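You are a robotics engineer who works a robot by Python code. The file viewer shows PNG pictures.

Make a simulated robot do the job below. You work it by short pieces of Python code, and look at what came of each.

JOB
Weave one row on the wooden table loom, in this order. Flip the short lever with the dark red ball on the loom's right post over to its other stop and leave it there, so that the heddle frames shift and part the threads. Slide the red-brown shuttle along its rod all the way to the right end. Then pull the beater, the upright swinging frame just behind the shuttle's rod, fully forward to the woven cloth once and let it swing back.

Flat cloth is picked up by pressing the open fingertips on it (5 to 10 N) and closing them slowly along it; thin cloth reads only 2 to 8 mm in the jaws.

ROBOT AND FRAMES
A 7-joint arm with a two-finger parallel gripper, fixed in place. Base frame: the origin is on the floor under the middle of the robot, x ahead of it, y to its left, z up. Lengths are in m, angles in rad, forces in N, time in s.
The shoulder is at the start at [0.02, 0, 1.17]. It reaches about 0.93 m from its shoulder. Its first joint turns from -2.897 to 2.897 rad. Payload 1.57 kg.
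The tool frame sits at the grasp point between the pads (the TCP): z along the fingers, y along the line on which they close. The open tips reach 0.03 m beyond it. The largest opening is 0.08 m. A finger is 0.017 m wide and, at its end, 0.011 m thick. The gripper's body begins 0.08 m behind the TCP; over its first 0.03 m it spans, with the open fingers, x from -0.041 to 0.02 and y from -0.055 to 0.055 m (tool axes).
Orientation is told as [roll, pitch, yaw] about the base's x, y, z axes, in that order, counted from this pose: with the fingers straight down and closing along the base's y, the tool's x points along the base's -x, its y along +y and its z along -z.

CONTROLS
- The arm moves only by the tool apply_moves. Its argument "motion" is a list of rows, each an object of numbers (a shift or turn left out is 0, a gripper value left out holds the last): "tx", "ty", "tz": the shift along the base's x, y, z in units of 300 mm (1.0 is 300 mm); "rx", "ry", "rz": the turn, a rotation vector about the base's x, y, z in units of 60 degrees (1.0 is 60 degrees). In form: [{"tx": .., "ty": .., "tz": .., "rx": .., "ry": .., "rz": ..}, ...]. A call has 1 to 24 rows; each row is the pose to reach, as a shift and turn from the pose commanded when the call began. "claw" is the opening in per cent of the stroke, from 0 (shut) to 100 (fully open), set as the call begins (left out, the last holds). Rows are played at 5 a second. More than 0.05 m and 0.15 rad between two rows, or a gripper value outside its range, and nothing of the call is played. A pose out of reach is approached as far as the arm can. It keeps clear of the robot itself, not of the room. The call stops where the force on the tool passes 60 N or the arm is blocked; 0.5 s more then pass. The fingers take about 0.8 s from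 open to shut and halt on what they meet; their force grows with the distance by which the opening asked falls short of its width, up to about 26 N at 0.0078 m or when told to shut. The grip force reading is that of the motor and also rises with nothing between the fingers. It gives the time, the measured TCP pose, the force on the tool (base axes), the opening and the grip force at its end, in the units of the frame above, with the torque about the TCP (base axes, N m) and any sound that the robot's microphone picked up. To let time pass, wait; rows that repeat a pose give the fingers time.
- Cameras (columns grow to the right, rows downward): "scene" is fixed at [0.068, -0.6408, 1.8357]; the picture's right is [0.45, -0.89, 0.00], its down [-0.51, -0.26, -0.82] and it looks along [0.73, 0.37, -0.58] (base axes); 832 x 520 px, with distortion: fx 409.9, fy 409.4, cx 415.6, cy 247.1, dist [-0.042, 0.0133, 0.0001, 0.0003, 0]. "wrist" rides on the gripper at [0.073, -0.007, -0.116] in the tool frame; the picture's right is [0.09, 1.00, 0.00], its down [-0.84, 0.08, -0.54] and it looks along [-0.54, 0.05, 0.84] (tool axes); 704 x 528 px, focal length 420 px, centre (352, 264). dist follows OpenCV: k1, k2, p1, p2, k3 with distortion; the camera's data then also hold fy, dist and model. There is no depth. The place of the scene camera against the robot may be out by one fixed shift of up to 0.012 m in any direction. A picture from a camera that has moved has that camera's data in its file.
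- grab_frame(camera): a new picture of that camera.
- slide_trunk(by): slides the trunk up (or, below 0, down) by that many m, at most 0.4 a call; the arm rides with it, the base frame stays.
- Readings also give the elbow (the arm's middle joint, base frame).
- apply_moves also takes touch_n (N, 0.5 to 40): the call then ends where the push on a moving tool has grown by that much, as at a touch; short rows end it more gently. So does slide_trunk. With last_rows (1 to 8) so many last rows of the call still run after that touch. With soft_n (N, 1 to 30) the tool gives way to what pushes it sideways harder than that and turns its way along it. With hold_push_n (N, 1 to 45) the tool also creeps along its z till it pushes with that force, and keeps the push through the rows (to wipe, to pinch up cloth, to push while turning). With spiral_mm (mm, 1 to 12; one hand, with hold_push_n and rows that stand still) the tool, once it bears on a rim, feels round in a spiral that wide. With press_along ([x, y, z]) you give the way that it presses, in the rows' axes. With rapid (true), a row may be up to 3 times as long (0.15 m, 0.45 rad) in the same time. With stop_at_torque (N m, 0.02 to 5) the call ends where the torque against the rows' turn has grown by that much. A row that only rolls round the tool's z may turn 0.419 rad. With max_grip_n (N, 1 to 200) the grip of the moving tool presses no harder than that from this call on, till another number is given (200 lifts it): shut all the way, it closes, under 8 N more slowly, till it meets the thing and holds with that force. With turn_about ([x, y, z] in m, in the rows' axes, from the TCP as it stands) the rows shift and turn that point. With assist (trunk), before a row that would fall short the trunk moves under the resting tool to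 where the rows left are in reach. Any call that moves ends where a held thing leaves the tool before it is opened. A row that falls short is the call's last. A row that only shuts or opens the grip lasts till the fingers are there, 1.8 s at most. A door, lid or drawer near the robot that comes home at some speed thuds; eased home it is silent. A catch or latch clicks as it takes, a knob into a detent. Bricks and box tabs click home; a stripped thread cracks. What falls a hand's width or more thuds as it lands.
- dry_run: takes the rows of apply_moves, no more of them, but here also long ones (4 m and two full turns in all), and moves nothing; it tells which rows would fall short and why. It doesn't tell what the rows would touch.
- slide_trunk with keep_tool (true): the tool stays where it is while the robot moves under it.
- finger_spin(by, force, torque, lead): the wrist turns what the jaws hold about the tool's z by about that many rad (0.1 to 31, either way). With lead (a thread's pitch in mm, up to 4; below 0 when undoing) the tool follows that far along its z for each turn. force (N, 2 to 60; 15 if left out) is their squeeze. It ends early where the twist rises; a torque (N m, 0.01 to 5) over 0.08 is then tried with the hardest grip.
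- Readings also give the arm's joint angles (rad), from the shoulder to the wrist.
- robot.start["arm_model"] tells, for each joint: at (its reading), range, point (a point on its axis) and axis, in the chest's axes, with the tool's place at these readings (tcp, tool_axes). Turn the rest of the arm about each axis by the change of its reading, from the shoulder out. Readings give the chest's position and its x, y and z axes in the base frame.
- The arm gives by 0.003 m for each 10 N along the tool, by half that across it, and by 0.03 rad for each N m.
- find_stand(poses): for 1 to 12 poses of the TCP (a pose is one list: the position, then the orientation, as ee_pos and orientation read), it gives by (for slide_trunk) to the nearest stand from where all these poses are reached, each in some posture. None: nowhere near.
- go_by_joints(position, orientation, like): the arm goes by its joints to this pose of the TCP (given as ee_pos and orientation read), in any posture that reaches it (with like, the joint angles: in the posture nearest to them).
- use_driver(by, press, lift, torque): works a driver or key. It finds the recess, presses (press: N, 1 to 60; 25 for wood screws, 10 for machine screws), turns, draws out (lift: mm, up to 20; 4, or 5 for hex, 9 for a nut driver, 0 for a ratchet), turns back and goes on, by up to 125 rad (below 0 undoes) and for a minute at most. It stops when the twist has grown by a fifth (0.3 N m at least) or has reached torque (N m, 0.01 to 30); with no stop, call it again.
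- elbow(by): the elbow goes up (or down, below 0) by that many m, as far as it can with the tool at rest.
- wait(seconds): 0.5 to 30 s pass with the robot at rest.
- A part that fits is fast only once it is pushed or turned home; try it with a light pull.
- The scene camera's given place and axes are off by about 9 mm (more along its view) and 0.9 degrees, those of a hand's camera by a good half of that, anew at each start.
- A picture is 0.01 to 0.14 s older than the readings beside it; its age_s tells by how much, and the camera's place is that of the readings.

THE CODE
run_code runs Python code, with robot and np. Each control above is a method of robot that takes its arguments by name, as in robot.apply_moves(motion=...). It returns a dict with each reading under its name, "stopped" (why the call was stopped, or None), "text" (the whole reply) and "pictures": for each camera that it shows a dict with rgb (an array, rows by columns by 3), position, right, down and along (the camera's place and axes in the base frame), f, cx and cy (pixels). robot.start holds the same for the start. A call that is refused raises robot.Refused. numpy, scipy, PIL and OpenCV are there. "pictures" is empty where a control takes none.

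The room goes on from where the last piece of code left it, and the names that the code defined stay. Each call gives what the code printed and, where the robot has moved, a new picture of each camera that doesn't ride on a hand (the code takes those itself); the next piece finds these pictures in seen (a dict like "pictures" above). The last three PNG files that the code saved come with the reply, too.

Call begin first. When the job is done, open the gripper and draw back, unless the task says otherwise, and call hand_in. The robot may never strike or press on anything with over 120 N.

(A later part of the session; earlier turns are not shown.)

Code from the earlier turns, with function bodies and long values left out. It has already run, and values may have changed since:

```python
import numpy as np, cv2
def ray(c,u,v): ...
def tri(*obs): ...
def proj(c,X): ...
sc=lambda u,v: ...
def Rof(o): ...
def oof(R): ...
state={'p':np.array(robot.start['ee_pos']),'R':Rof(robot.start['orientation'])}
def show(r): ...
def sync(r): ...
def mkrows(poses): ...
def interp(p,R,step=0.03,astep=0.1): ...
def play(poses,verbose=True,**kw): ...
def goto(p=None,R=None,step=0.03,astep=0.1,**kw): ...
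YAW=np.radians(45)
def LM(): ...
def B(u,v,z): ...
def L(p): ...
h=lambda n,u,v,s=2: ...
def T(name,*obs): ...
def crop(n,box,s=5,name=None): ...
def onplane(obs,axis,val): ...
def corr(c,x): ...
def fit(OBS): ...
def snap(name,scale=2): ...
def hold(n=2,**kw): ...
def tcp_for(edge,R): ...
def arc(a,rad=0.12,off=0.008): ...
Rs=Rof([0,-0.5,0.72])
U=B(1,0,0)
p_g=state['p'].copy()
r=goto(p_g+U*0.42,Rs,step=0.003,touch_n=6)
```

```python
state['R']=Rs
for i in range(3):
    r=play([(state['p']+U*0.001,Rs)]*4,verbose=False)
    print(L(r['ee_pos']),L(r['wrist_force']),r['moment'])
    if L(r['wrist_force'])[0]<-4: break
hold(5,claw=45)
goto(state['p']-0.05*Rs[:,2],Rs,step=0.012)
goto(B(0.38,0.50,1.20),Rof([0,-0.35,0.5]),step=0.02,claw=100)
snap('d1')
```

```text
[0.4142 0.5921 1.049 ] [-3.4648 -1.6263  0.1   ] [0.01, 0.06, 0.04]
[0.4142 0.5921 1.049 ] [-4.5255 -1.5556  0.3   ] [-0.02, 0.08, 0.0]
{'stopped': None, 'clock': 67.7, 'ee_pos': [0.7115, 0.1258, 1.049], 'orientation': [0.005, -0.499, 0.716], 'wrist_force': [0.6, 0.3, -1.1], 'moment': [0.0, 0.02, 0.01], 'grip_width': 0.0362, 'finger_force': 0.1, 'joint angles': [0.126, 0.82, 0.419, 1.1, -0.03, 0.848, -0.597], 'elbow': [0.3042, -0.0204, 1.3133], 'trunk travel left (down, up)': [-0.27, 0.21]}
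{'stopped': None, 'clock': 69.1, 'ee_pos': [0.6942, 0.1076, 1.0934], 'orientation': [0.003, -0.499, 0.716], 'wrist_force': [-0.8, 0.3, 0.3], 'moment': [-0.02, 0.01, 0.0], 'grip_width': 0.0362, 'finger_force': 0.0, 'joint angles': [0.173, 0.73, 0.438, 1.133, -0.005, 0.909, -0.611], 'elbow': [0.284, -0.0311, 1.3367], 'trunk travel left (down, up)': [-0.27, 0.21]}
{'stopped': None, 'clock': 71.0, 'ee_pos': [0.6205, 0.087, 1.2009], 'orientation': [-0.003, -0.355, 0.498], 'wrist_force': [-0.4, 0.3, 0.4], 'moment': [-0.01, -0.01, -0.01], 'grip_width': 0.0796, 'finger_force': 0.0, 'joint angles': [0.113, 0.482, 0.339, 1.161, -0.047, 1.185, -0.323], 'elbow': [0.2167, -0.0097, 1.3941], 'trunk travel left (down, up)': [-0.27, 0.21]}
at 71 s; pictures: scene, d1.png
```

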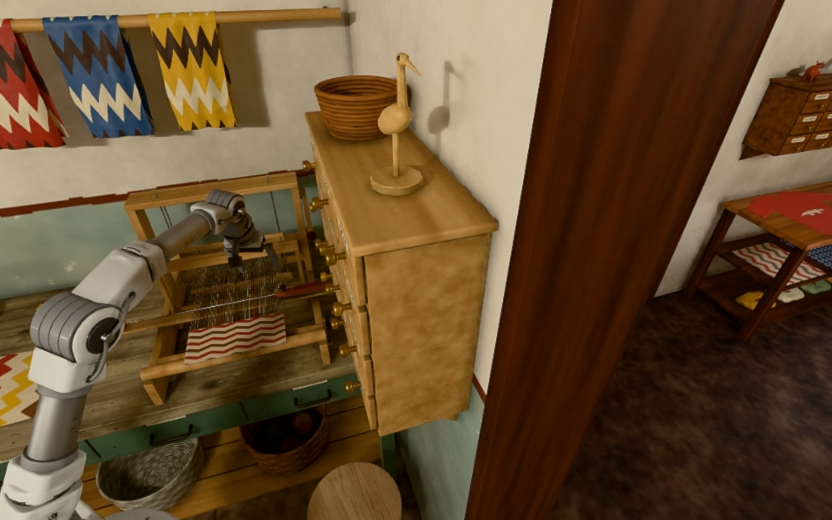

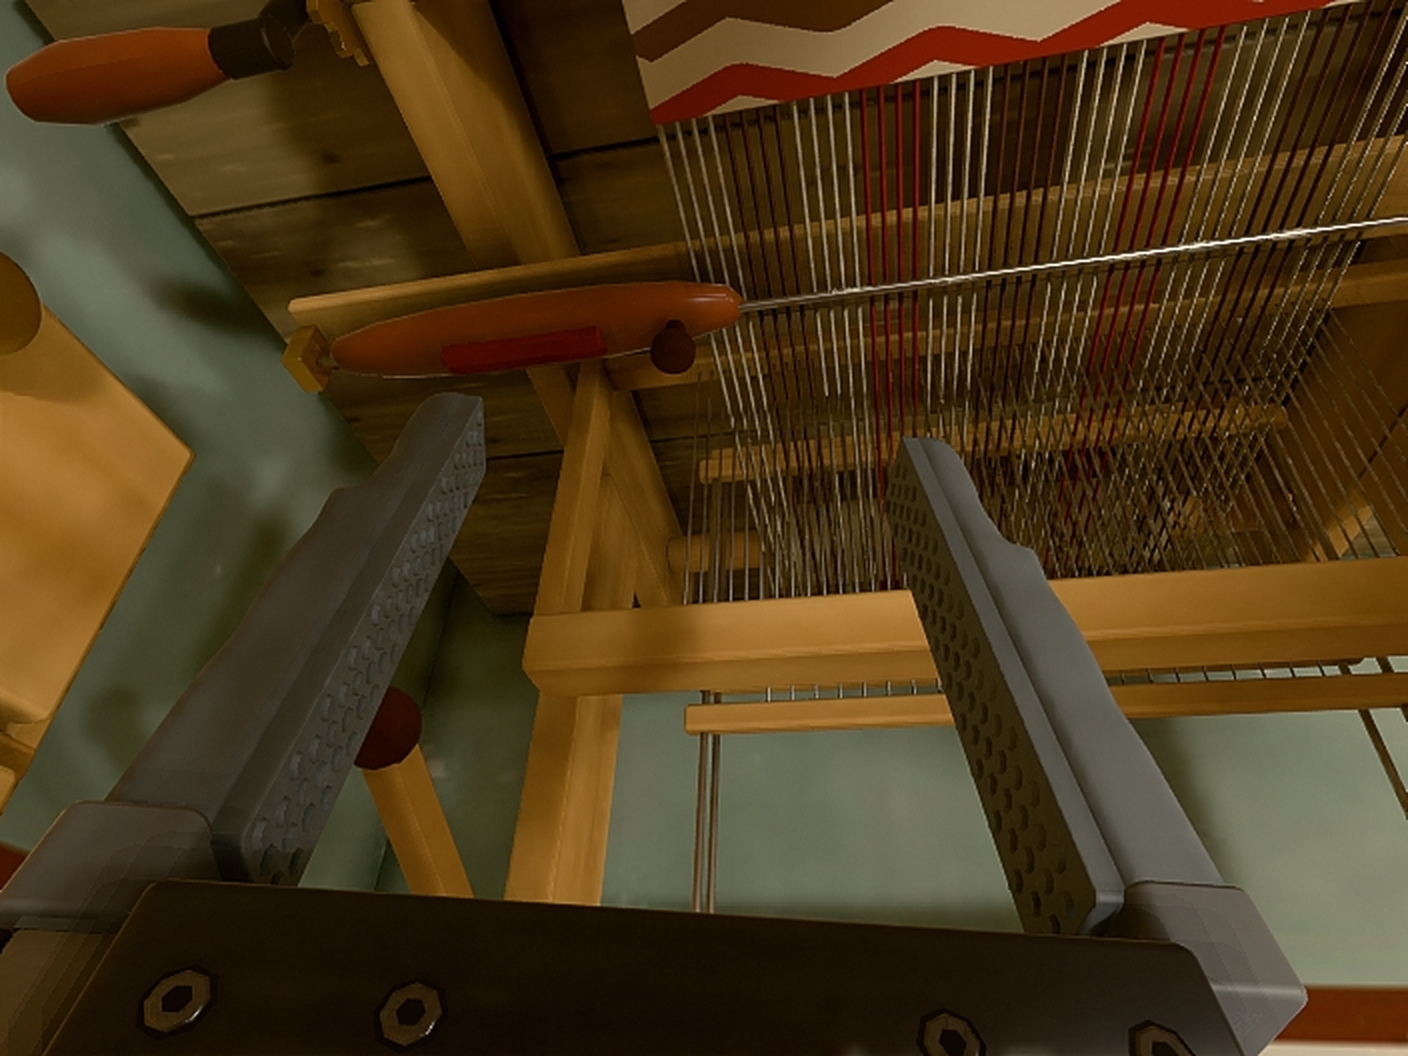

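```python
T('sword R bottom',h('c7',388,212),h('c8',532,218))
print('sword L bottom',onplane(h('c6',1102,248),0,0.098))
print('scene sword R', onplane(sc(828,610),0,0.465), onplane(sc(790,402),0,0.465))
T('bar top front R',h('d1',524,665),h('b8',579,567),h('a3',599,468))
T('bar top back R',h('d1',545,696),h('b8',590,591),h('a3',603,498))
T('bar bot front R',h('d1',530,617),h('b8',583,534))
T('sword R mid front-in',h('d1',583,612),h('c8',446,826)) 
goto(B(0.25,0.50,1.22),Rof([0,-0.35,YAW]),step=0.025)
r=robot.slide_trunk(by=0.15,keep_tool=True); show(r); sync(r)
snap('d2')
Rb=Rof([0,-0.33,YAW])
def tcp_tip(tip,R): return tip-0.03*R[:,2]
ps=[(tcp_tip(B(0.25,0.705,1.18),Rb),Rb),(tcp_tip(B(0.25,0.712,1.11),Rb),Rb),(tcp_tip(B(0.25,0.62,1.11),Rb),Rb),(tcp_tip(B(0.25,0.50,1.08),Rb),Rb)]
print(robot.dry_run(motion=mkrows(ps))['text'])
```

```text
sword R bottom base [0.8084 0.1321 0.8938] loom [0.4782 0.6651 0.8938] [0.0007, 0.0007]
sword L bottom [0.098  0.646  0.9138]
scene sword R [0.465  0.682  0.8847] [0.465  0.8155 1.0109]
bar top front R base [0.7967 0.1222 1.1431] loom [0.477  0.6498 1.1431] [0.0013, 0.0019, 0.001]
bar top back R base [0.8178 0.139  1.1417] loom [0.4799 0.6766 1.1417] [0.0022, 0.0003, 0.0023]
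bar bot front R base [0.802  0.1236 1.1185] loom [0.4797 0.6545 1.1185] [0.0003, 0.0003]
sword R mid front-in base [0.8478 0.1642 1.08  ] loom [0.4833 0.7156 1.08  ] [0.001, 0.001]
{'stopped': None, 'clock': 72.6, 'ee_pos': [0.5325, 0.1777, 1.2206], 'orientation': [-0.002, -0.351, 0.778], 'wrist_force': [-0.3, 0.3, -0.2], 'moment': [-0.02, 0.01, -0.03], 'grip_width': 0.0796, 'finger_force': 0.1, 'joint angles': [0.072, 0.302, 0.449, 1.372, 0.017, 1.176, -0.445], 'elbow': [0.1566, 0.0053, 1.4245], 'trunk travel left (down, up)': [-0.27, 0.21]}
{'stopped': None, 'clock': 75.3, 'ee_pos': [0.5322, 0.1789, 1.2213], 'orientation': [-0.001, -0.349, 0.778], 'wrist_force': [-0.5, 0.1, 0.1], 'moment': [-0.03, -0.01, 0.0], 'grip_width': 0.0796, 'finger_force': 0.0, 'joint angles': [0.084, 0.391, 0.449, 1.707, -0.014, 0.764, -0.463], 'elbow': [0.1855, 0.0029, 1.5607], 'trunk travel left (down, up)': [-0.42, 0.06]}
every row is in reach
at 75 s; pictures: scene, d2.png
```

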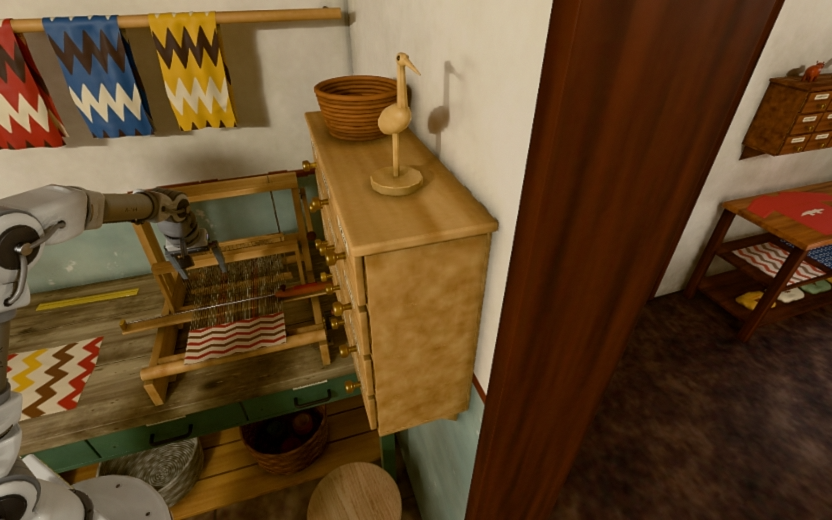

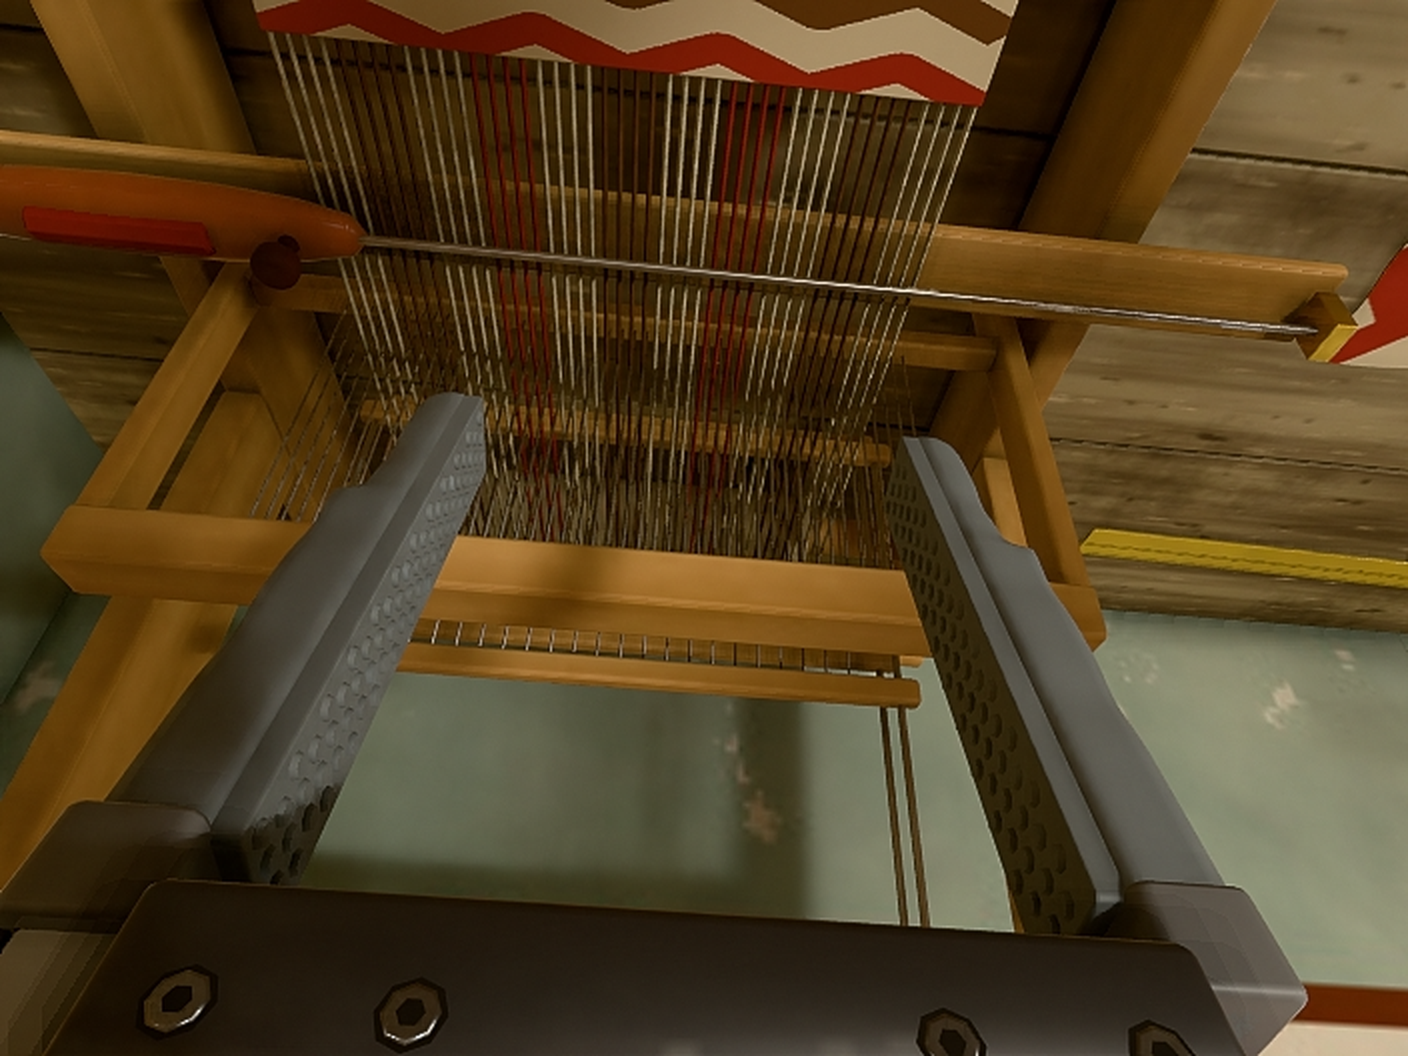

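```python
T('heddle top R',h('d1',686,720),h('b8',690,628),h('b7',1112,108))
T('heddle top L',h('d2',918,693),h('b8',1217,588))
T('bar top front R',h('d1',524,665),h('b8',579,567),h('d2',42,553))
T('bar top back R',h('d1',545,696),h('b8',590,591),h('d2',76,592))
goto(tcp_tip(B(0.26,0.62,1.195),Rb),Rb,step=0.02,claw=0,max_grip_n=200)
goto(tcp_tip(B(0.26,0.688,1.18),Rb),Rb,step=0.01,touch_n=4)
snap('d3')
goto(tcp_tip(B(0.26,0.708,1.116),Rb),Rb,step=0.006,touch_n=4)
snap('d4')
```

```text
heddle top R base [0.8449 0.2238 1.1195] loom [0.4392 0.7557 1.1195] [0.0006, 0.0006, 0.0007]
heddle top L base [0.6322 0.4664 1.1085] loom [0.1173 0.7768 1.1085] [0.0006, 0.0006]
bar top front R base [0.8083 0.1265 1.1354] loom [0.4821 0.661  1.1354] [0.0008, 0.0008, 0.0015]
bar top back R base [0.8253 0.1434 1.1364] loom [0.4821 0.685  1.1364] [0.0015, 0.001, 0.0009]
{'stopped': None, 'clock': 77.0, 'ee_pos': [0.6148, 0.2464, 1.2205], 'orientation': [-0.004, -0.334, 0.786], 'wrist_force': [0.1, -0.8, 0.3], 'moment': [0.02, -0.03, -0.02], 'grip_width': 0.0001, 'finger_force': 20.5, 'joint angles': [-0.119, 0.668, 0.382, 1.246, -0.133, 0.955, -0.339], 'elbow': [0.2651, 0.0427, 1.5044], 'trunk travel left (down, up)': [-0.42, 0.06]}
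{'stopped': None, 'clock': 80.1, 'ee_pos': [0.6642, 0.2958, 1.209], 'orientation': [-0.003, -0.334, 0.786], 'wrist_force': [0.1, -0.3, 0.5], 'moment': [-0.05, -0.03, 0.02], 'grip_width': 0.0001, 'finger_force': 20.4, 'joint angles': [-0.246, 0.897, 0.349, 0.859, -0.176, 1.101, -0.307], 'elbow': [0.3104, 0.0868, 1.4383], 'trunk travel left (down, up)': [-0.42, 0.06]}
{'stopped': None, 'clock': 83.2, 'ee_pos': [0.6789, 0.3087, 1.1426], 'orientation': [-0.003, -0.334, 0.786], 'wrist_force': [-0.4, 0.3, 0.3], 'moment': [0.02, 0.0, -0.03], 'grip_width': 0.0001, 'finger_force': 20.7, 'joint angles': [-0.272, 1.011, 0.332, 0.831, -0.188, 1.014, -0.304], 'elbow': [0.3287, 0.0972, 1.404], 'trunk travel left (down, up)': [-0.42, 0.06]}
at 83 s; pictures: scene, d3.png, d4.png
```

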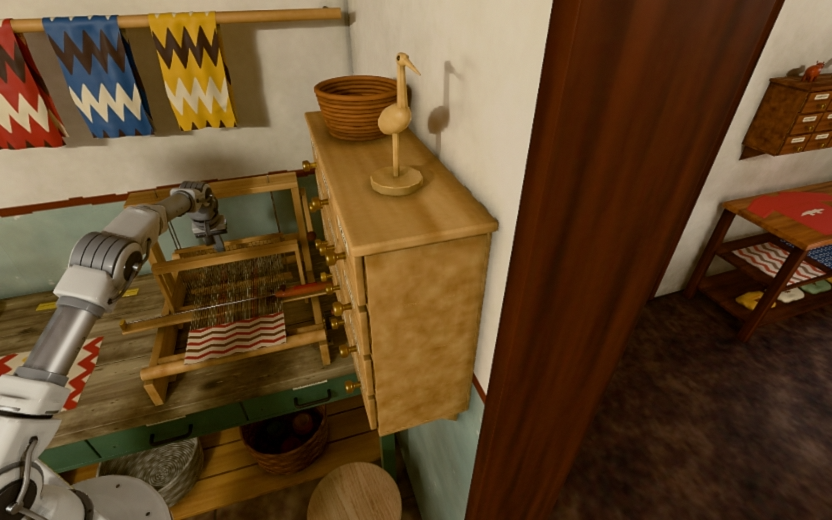

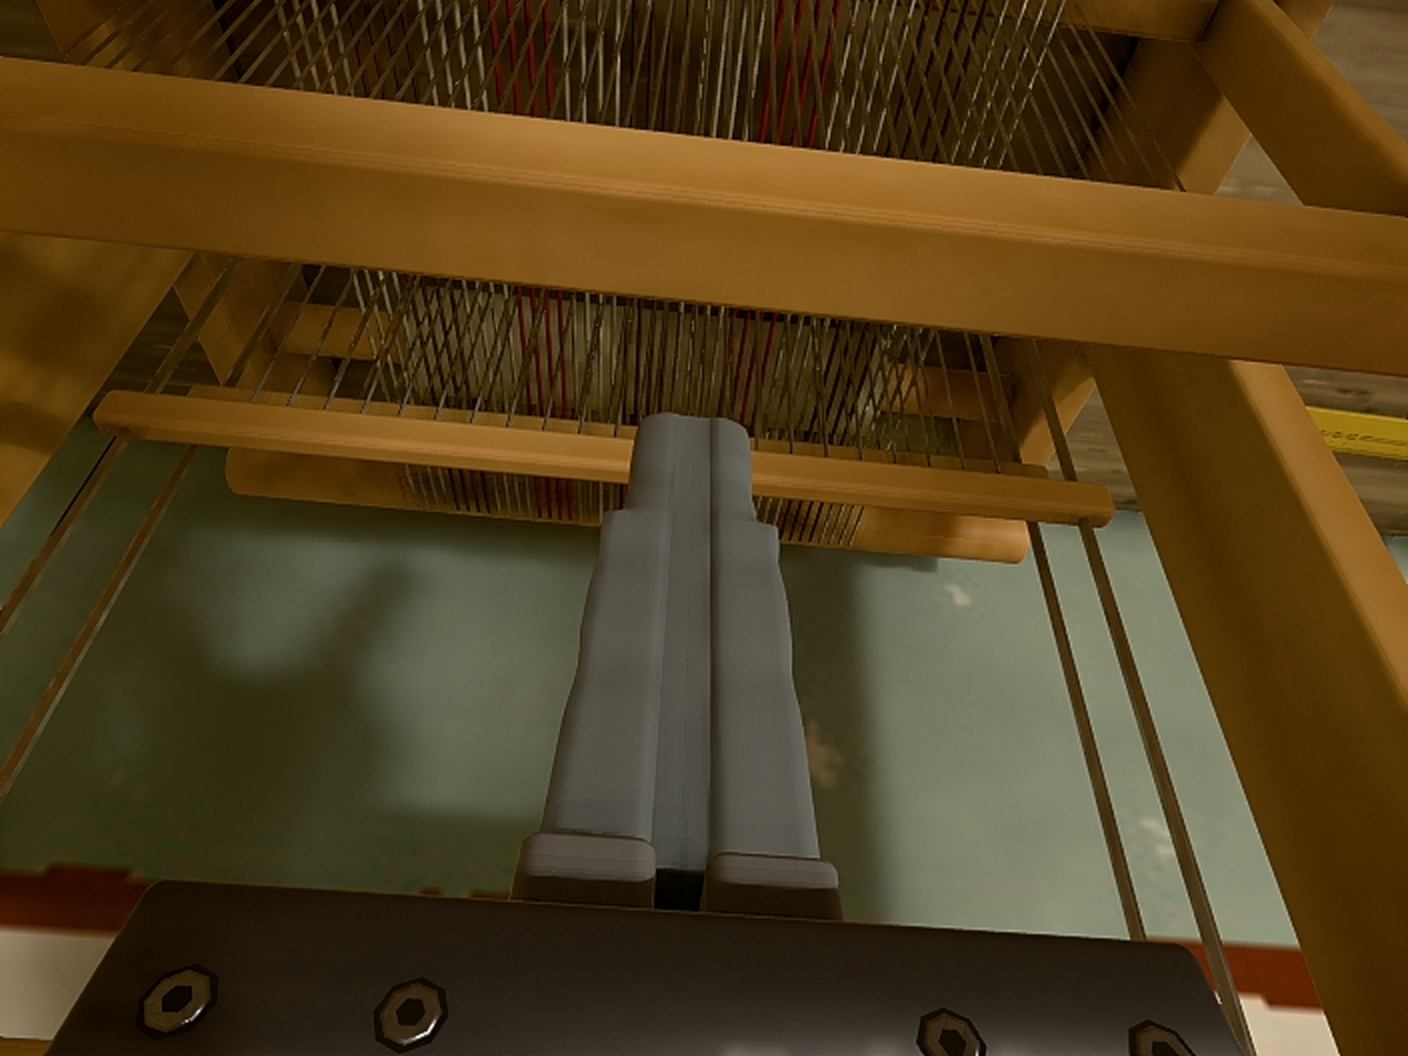

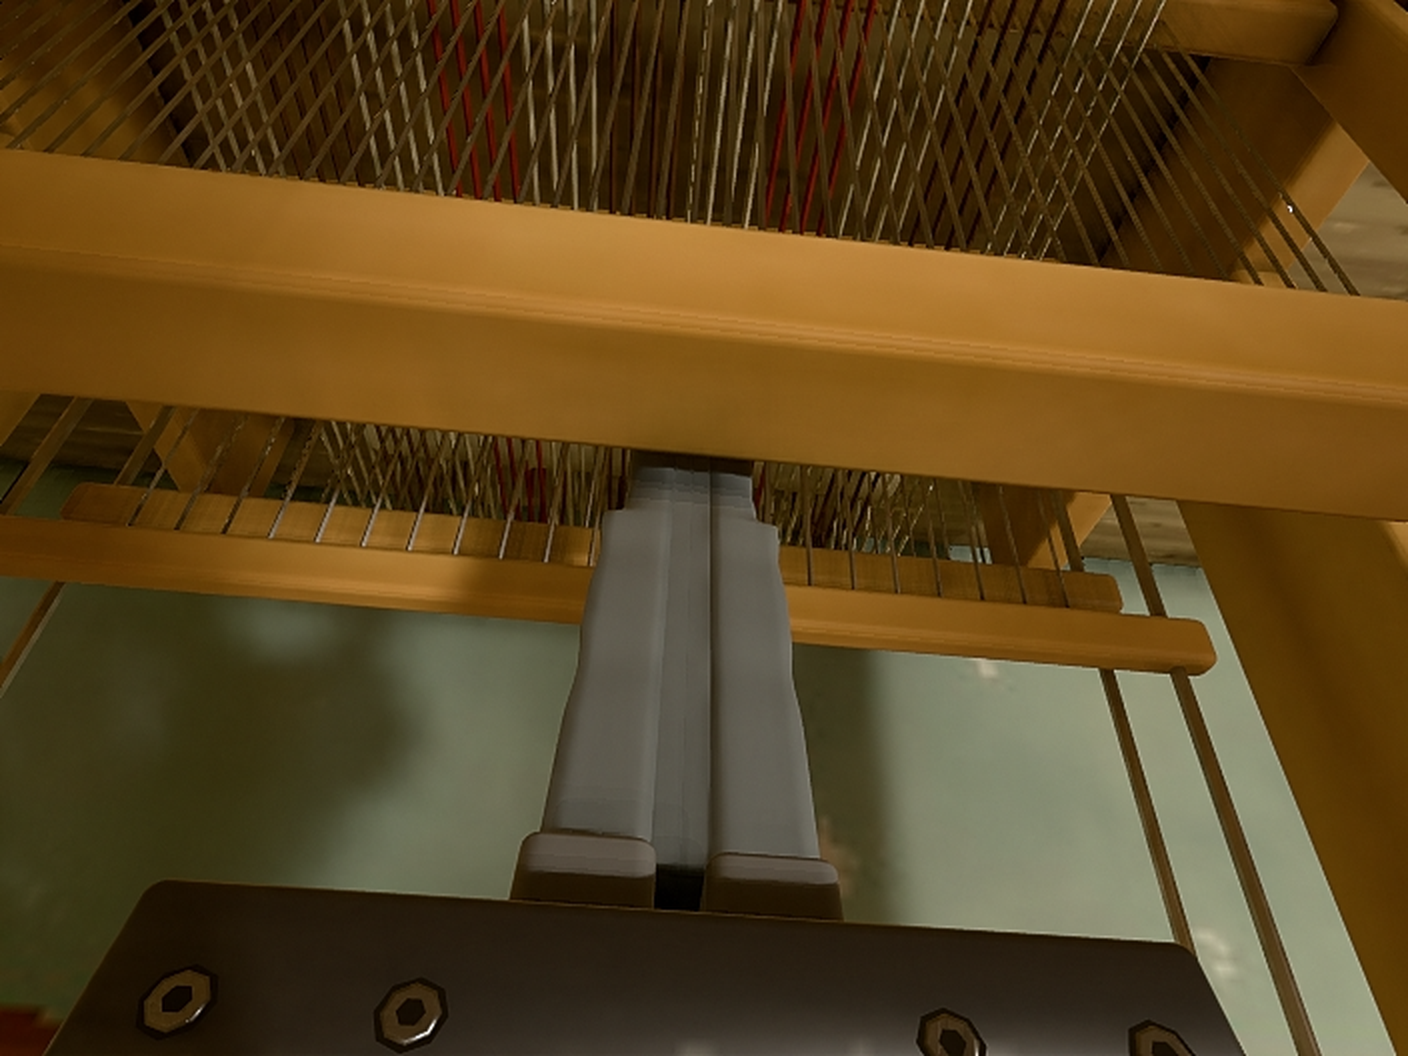

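```python
def bpose(a):
    e=B(0.26,0.667+0.015*np.cos(a)-0.24*np.sin(a),0.90+0.015*np.sin(a)+0.24*np.cos(a))
    return (e-0.0085*Rb[:,0]-0.005*Rb[:,2],Rb)
print(L(bpose(0)[0]),L(state['p']))
for lo,hi in ((-0.02,0.11),(0.12,0.21),(0.22,0.31)):
    r=play([bpose(a) for a in np.arange(lo,hi,0.02)],touch_n=8,verbose=False)
    print(L(r['ee_pos']),L(r['wrist_force']),r['moment'])
    if r['stopped']: break
snap('d5')
```

```text
[0.26   0.6884 1.1475] [0.26   0.6983 1.1444]
[0.2611 0.6636 1.1478] [1.0607 0.9192 0.6   ] [0.02, 0.03, 0.02]
[0.26   0.6401 1.1458] [-0.5657  1.2728  0.1   ] [0.0, 0.01, 0.01]
[0.2595 0.617  1.1424] [-0.495   0.9192  1.7   ] [0.04, 0.02, -0.02]
at 88 s; pictures: scene, d5.png
```

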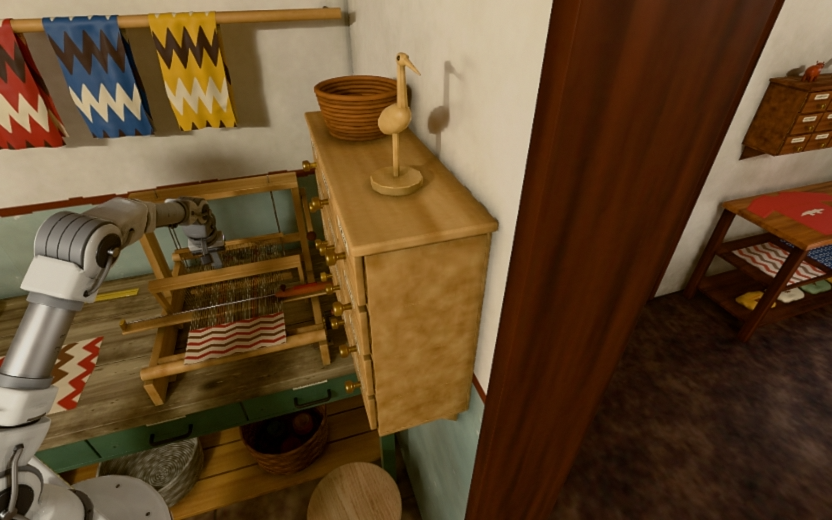

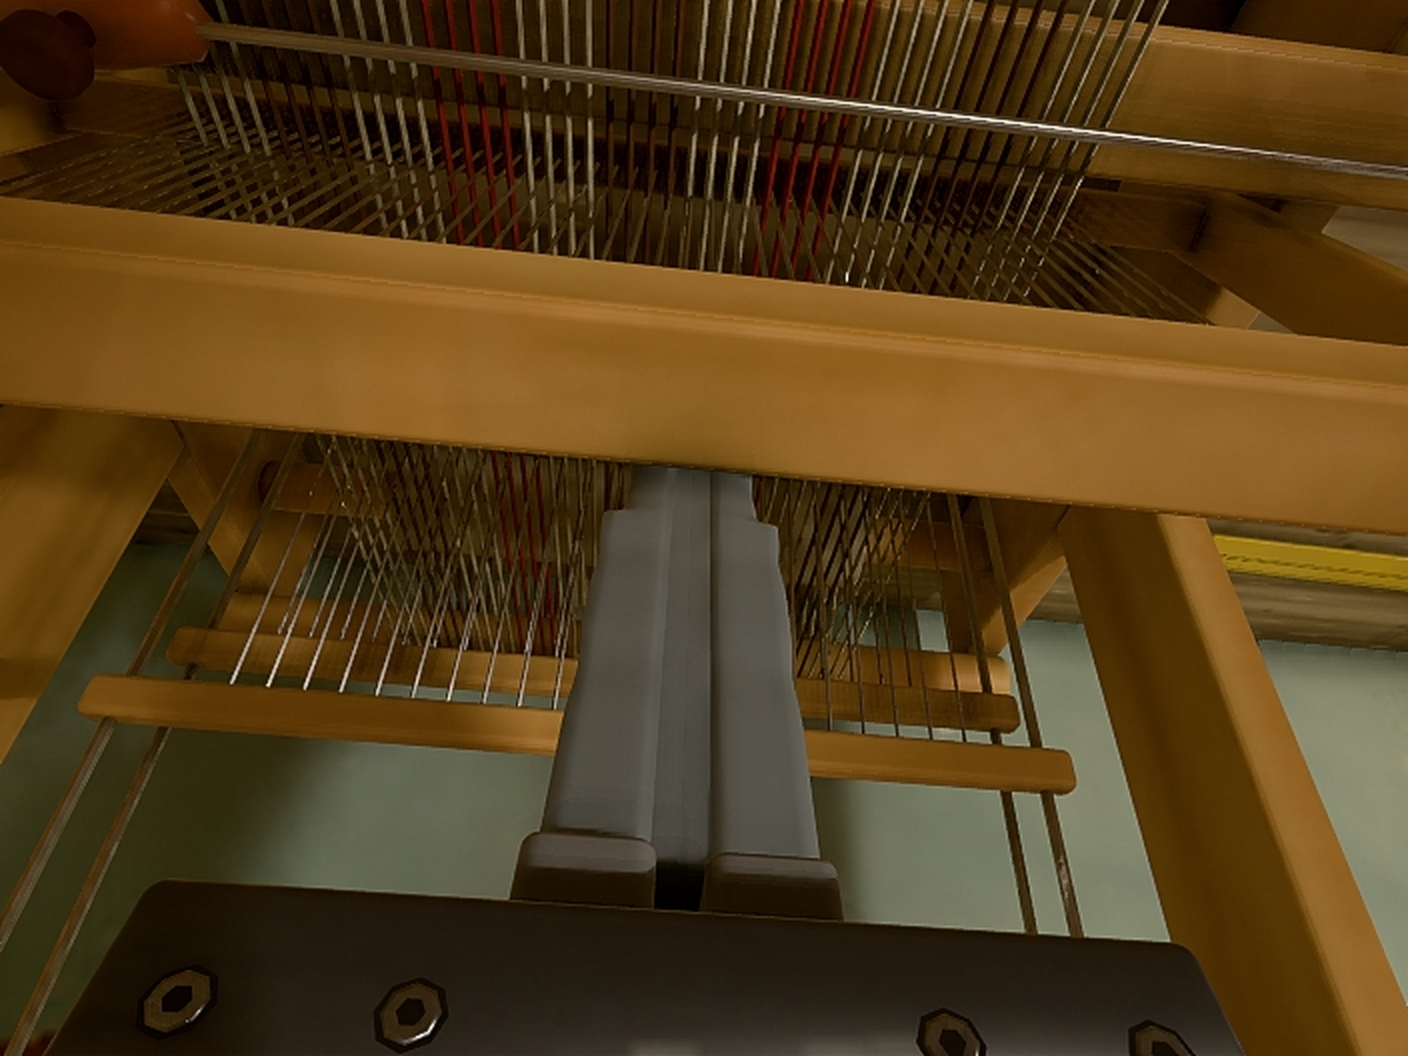

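```python
for lo,hi in ((0.312,0.46),(0.465,0.62)):
    r=play([bpose(a) for a in np.arange(lo,hi,0.012)],touch_n=6,verbose=False)
    print(L(r['ee_pos']),L(r['wrist_force']),r['moment'])
    if r['stopped']: break
snap('d6')
```

```text
[0.2613 0.5817 1.1305] [0.6364 1.0607 1.6   ] [0.02, -0.03, -0.06]
[0.2601 0.5487 1.1125] [0.5657 2.2627 0.3   ] [0.05, -0.01, 0.01]
at 94 s; pictures: scene, d6.png
```

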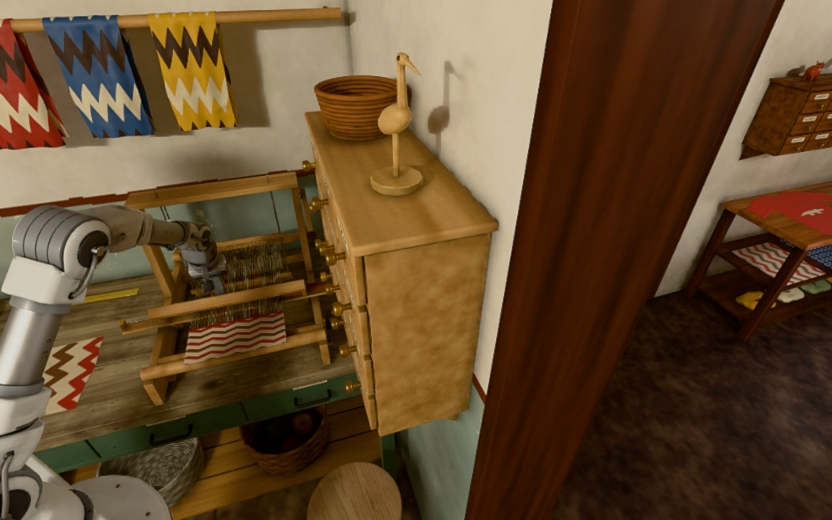

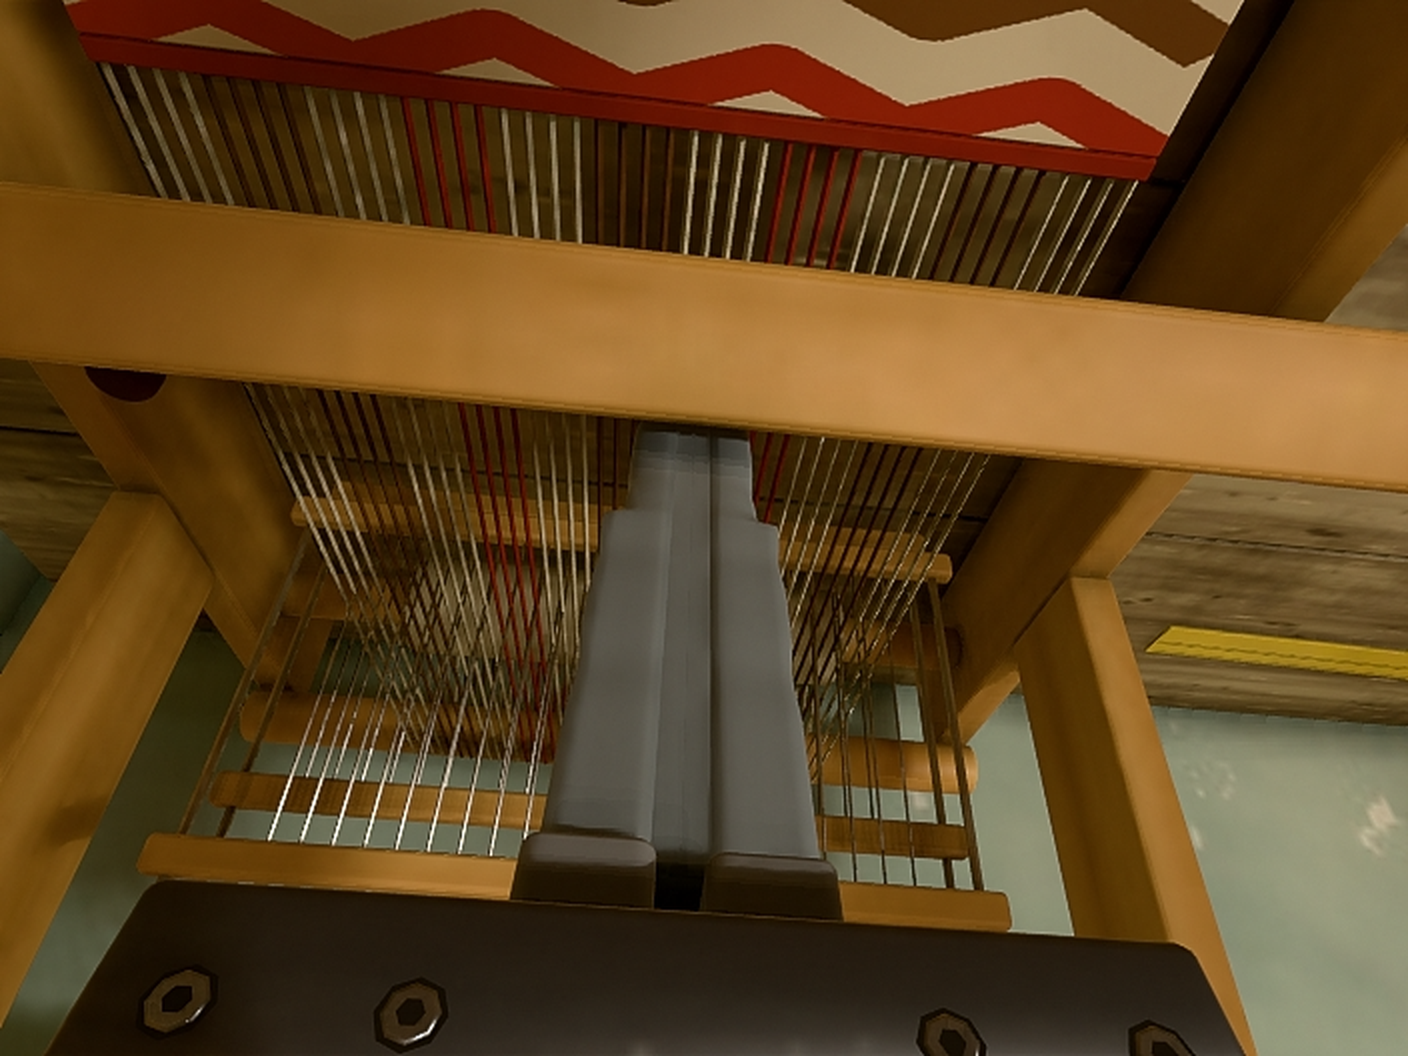

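```python
r=play([bpose(a) for a in np.arange(0.62,0.75,0.01)],touch_n=6,verbose=False)
print(L(r['ee_pos']),L(r['wrist_force']),r['moment'])
snap('d7')
```

```text
TEXT: clock: 95.2
ee_pos: [0.5689, 0.2017, 1.1112]
orientation: [-0.003, -0.338, 0.79]
wrist_force: [0.9, 2.2, 2.4]
moment: [0.11, -0.04, 0.03]
grip_width: 0.0001
finger_force: 20.2
joint angles: [-0.016, 0.642, 0.384, 1.656, -0.127, 0.579, -0.398]
elbow: [0.261, 0.0161, 1.5087]
joints allow a turn about the tool's z of: [4.189, -3.316]
trunk travel left (down, up): [-0.42, 0.06]
chest position: [-0.0001, 0.0005, 1.2402]
chest axes: [[1.0, 0.0, 0.0001], [0.0, 1.0, -0.0001], [-0.0001, 0.0001, 1.0]]
stopped in row 4: the force on the tool changed by as much as was asked; the commanded pose now lies on the row's line, as far along as the tool got
[0.2596 0.5449 1.1112] [-0.9192  2.192   2.4   ] [0.11, -0.04, 0.03]
at 95 s; pictures: scene, d7.png
```

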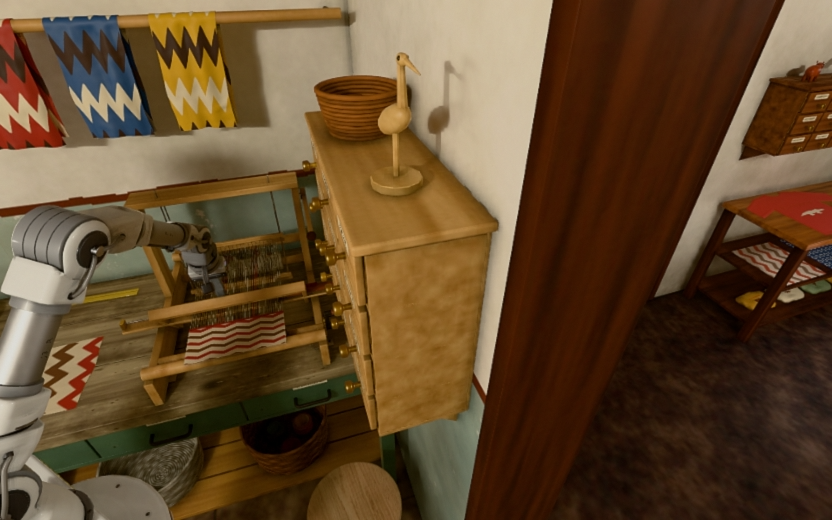

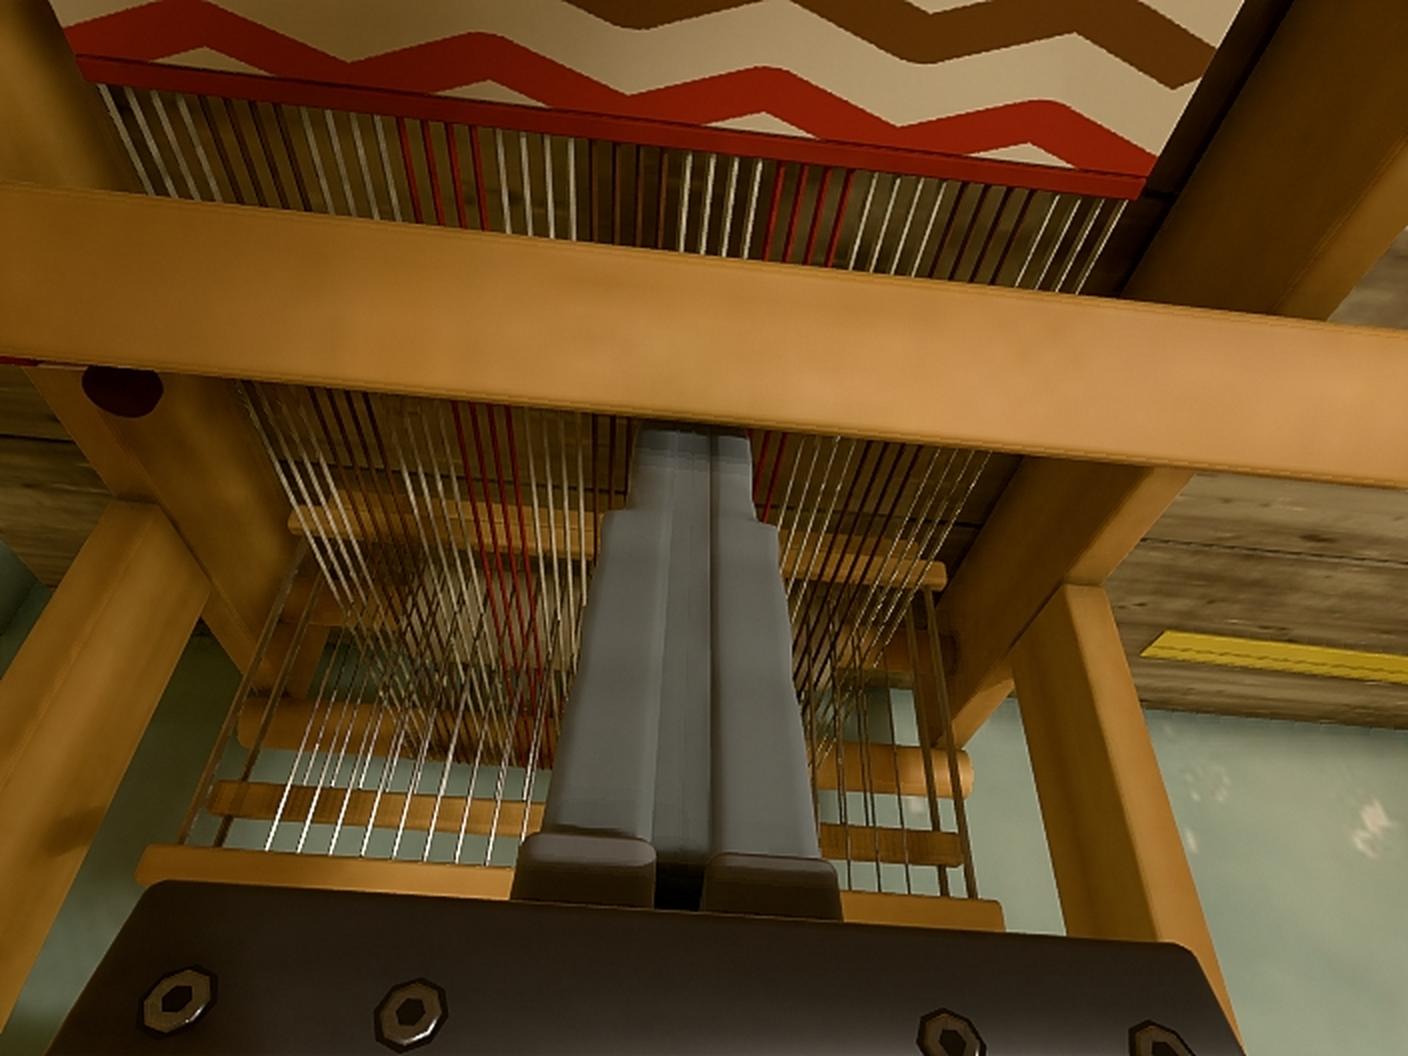

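```python
state['R']=Rb
t=B(0,-np.cos(0.63),-np.sin(0.63))
for i in range(4):
    r=play([(state['p']+t*0.001,Rb)]*3,verbose=False)
    F=-np.array(r['wrist_force'])@t
    print(L(r['ee_pos']),L(r['wrist_force']),F)
    if F>7: break
snap('d8')
if F>7:
    r=play([bpose(a) for a in np.arange(0.62,-0.045,-0.03)])
    print(r['text'])
    snap('d9')
```

```text
[0.26   0.5451 1.1108] [-0.495   2.4749  3.5   ] 4.061772709592715
[0.26   0.5451 1.1108] [-0.5657  3.8184  3.4   ] 5.088445521772793
[0.2599 0.545  1.1108] [-1.4849  5.0205  1.7   ] 5.058214375142681
[0.2599 0.545  1.1108] [0.2121 5.3033 2.6   ] 5.816989349495841
at 98 s; pictures: scene, d8.png
```

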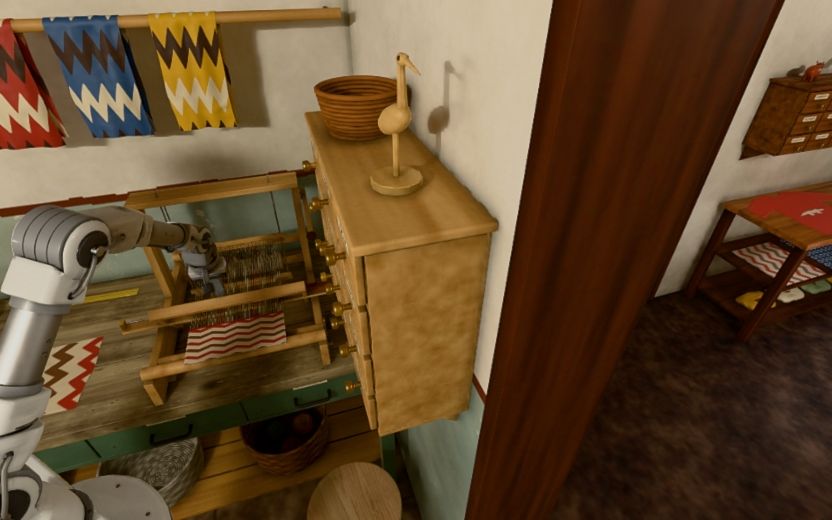

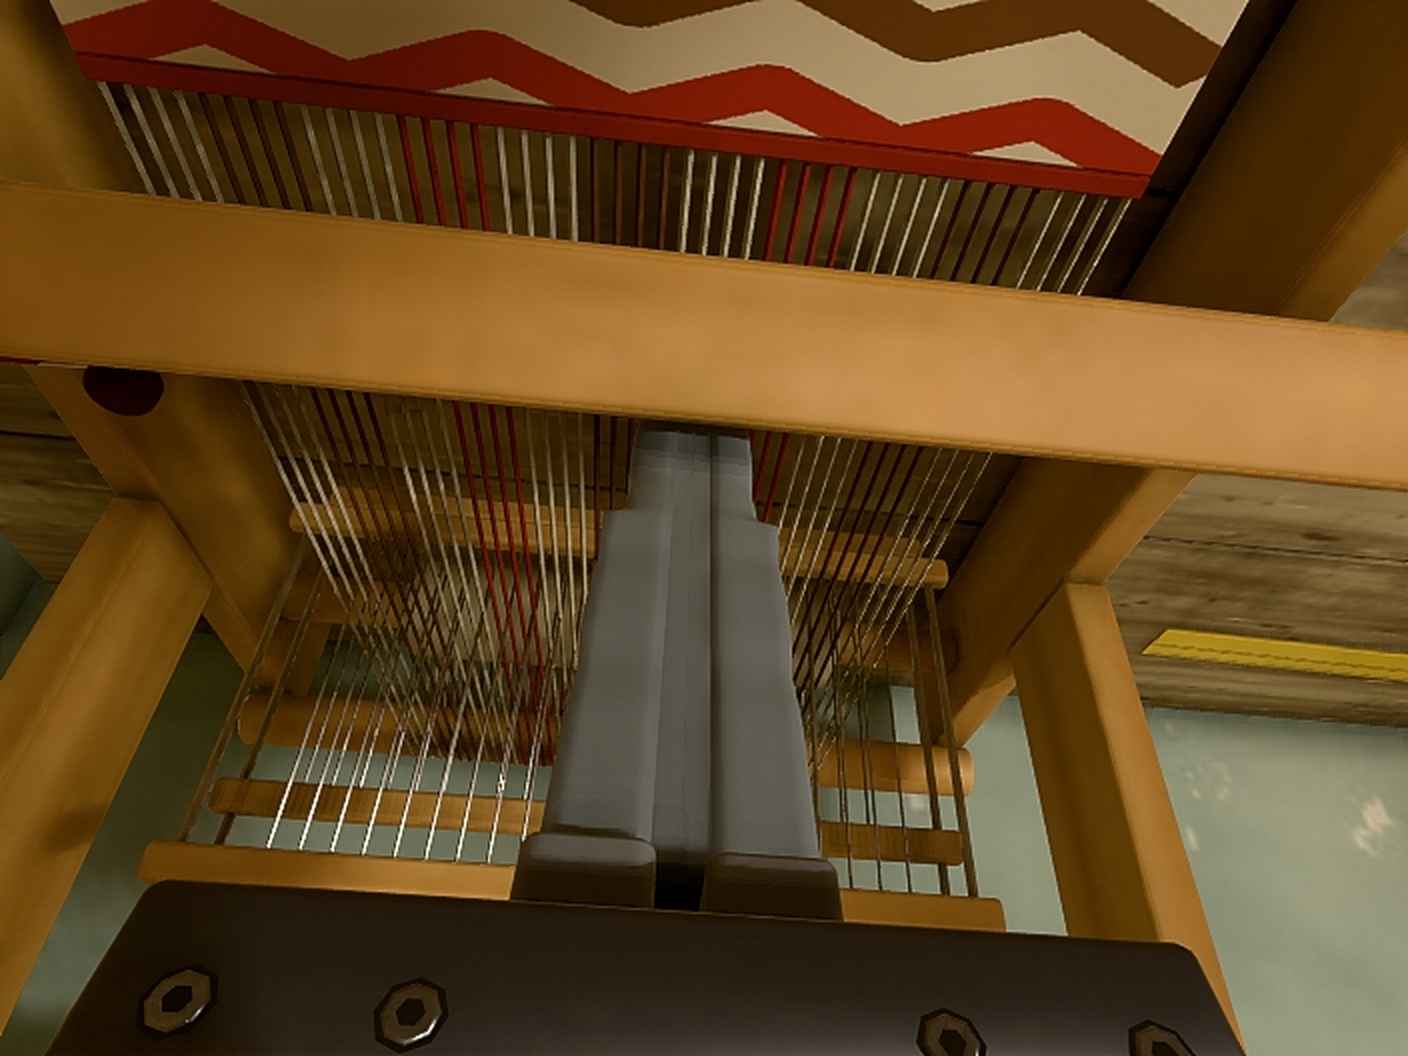

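```python
r=play([(state['p']+t*0.002,Rb)]*3,verbose=False)
F=-np.array(r['wrist_force'])@t
print(L(r['ee_pos']),L(r['wrist_force']),F)
if L(r['ee_pos'])[1]>0.543:
    r=play([bpose(a) for a in np.arange(0.62,-0.045,-0.03)])
    print(r['text'])
snap('d9')
```

```text
[0.26   0.5448 1.1108] [-0.7778  8.556   4.9   ] 9.800286253121904
{'stopped': None, 'clock': 104.1, 'ee_pos': [0.6765, 0.3087, 1.147], 'orientation': [0.001, -0.334, 0.787], 'wrist_force': [0.7, 0.1, 0.1], 'moment': [0.0, 0.02, 0.04], 'grip_width': 0.0001, 'finger_force': 19.9, 'joint angles': [-0.274, 1.009, 0.326, 0.822, -0.178, 1.025, -0.309], 'elbow': [0.3284, 0.0976, 1.402], 'trunk travel left (down, up)': [-0.42, 0.06]}
clock: 104.1
ee_pos: [0.6765, 0.3087, 1.147]
orientation: [0.001, -0.334, 0.787]
wrist_force: [0.7, 0.1, 0.1]
moment: [0.0, 0.02, 0.04]
grip_width: 0.0001
finger_force: 19.9
joint angles: [-0.274, 1.009, 0.326, 0.822, -0.178, 1.025, -0.309]
elbow: [0.3284, 0.0976, 1.402]
joints allow a turn about the tool's z of: [3.665, -2.967]
trunk travel left (down, up): [-0.42, 0.06]
chest position: [-0.0, 0.0004, 1.2402]
chest axes: [[1.0, 0.0, 0.0], [0.0, 1.0, 0.0], [0.0, 0.0, 1.0]]
at 104 s; pictures: scene, d9.png
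```

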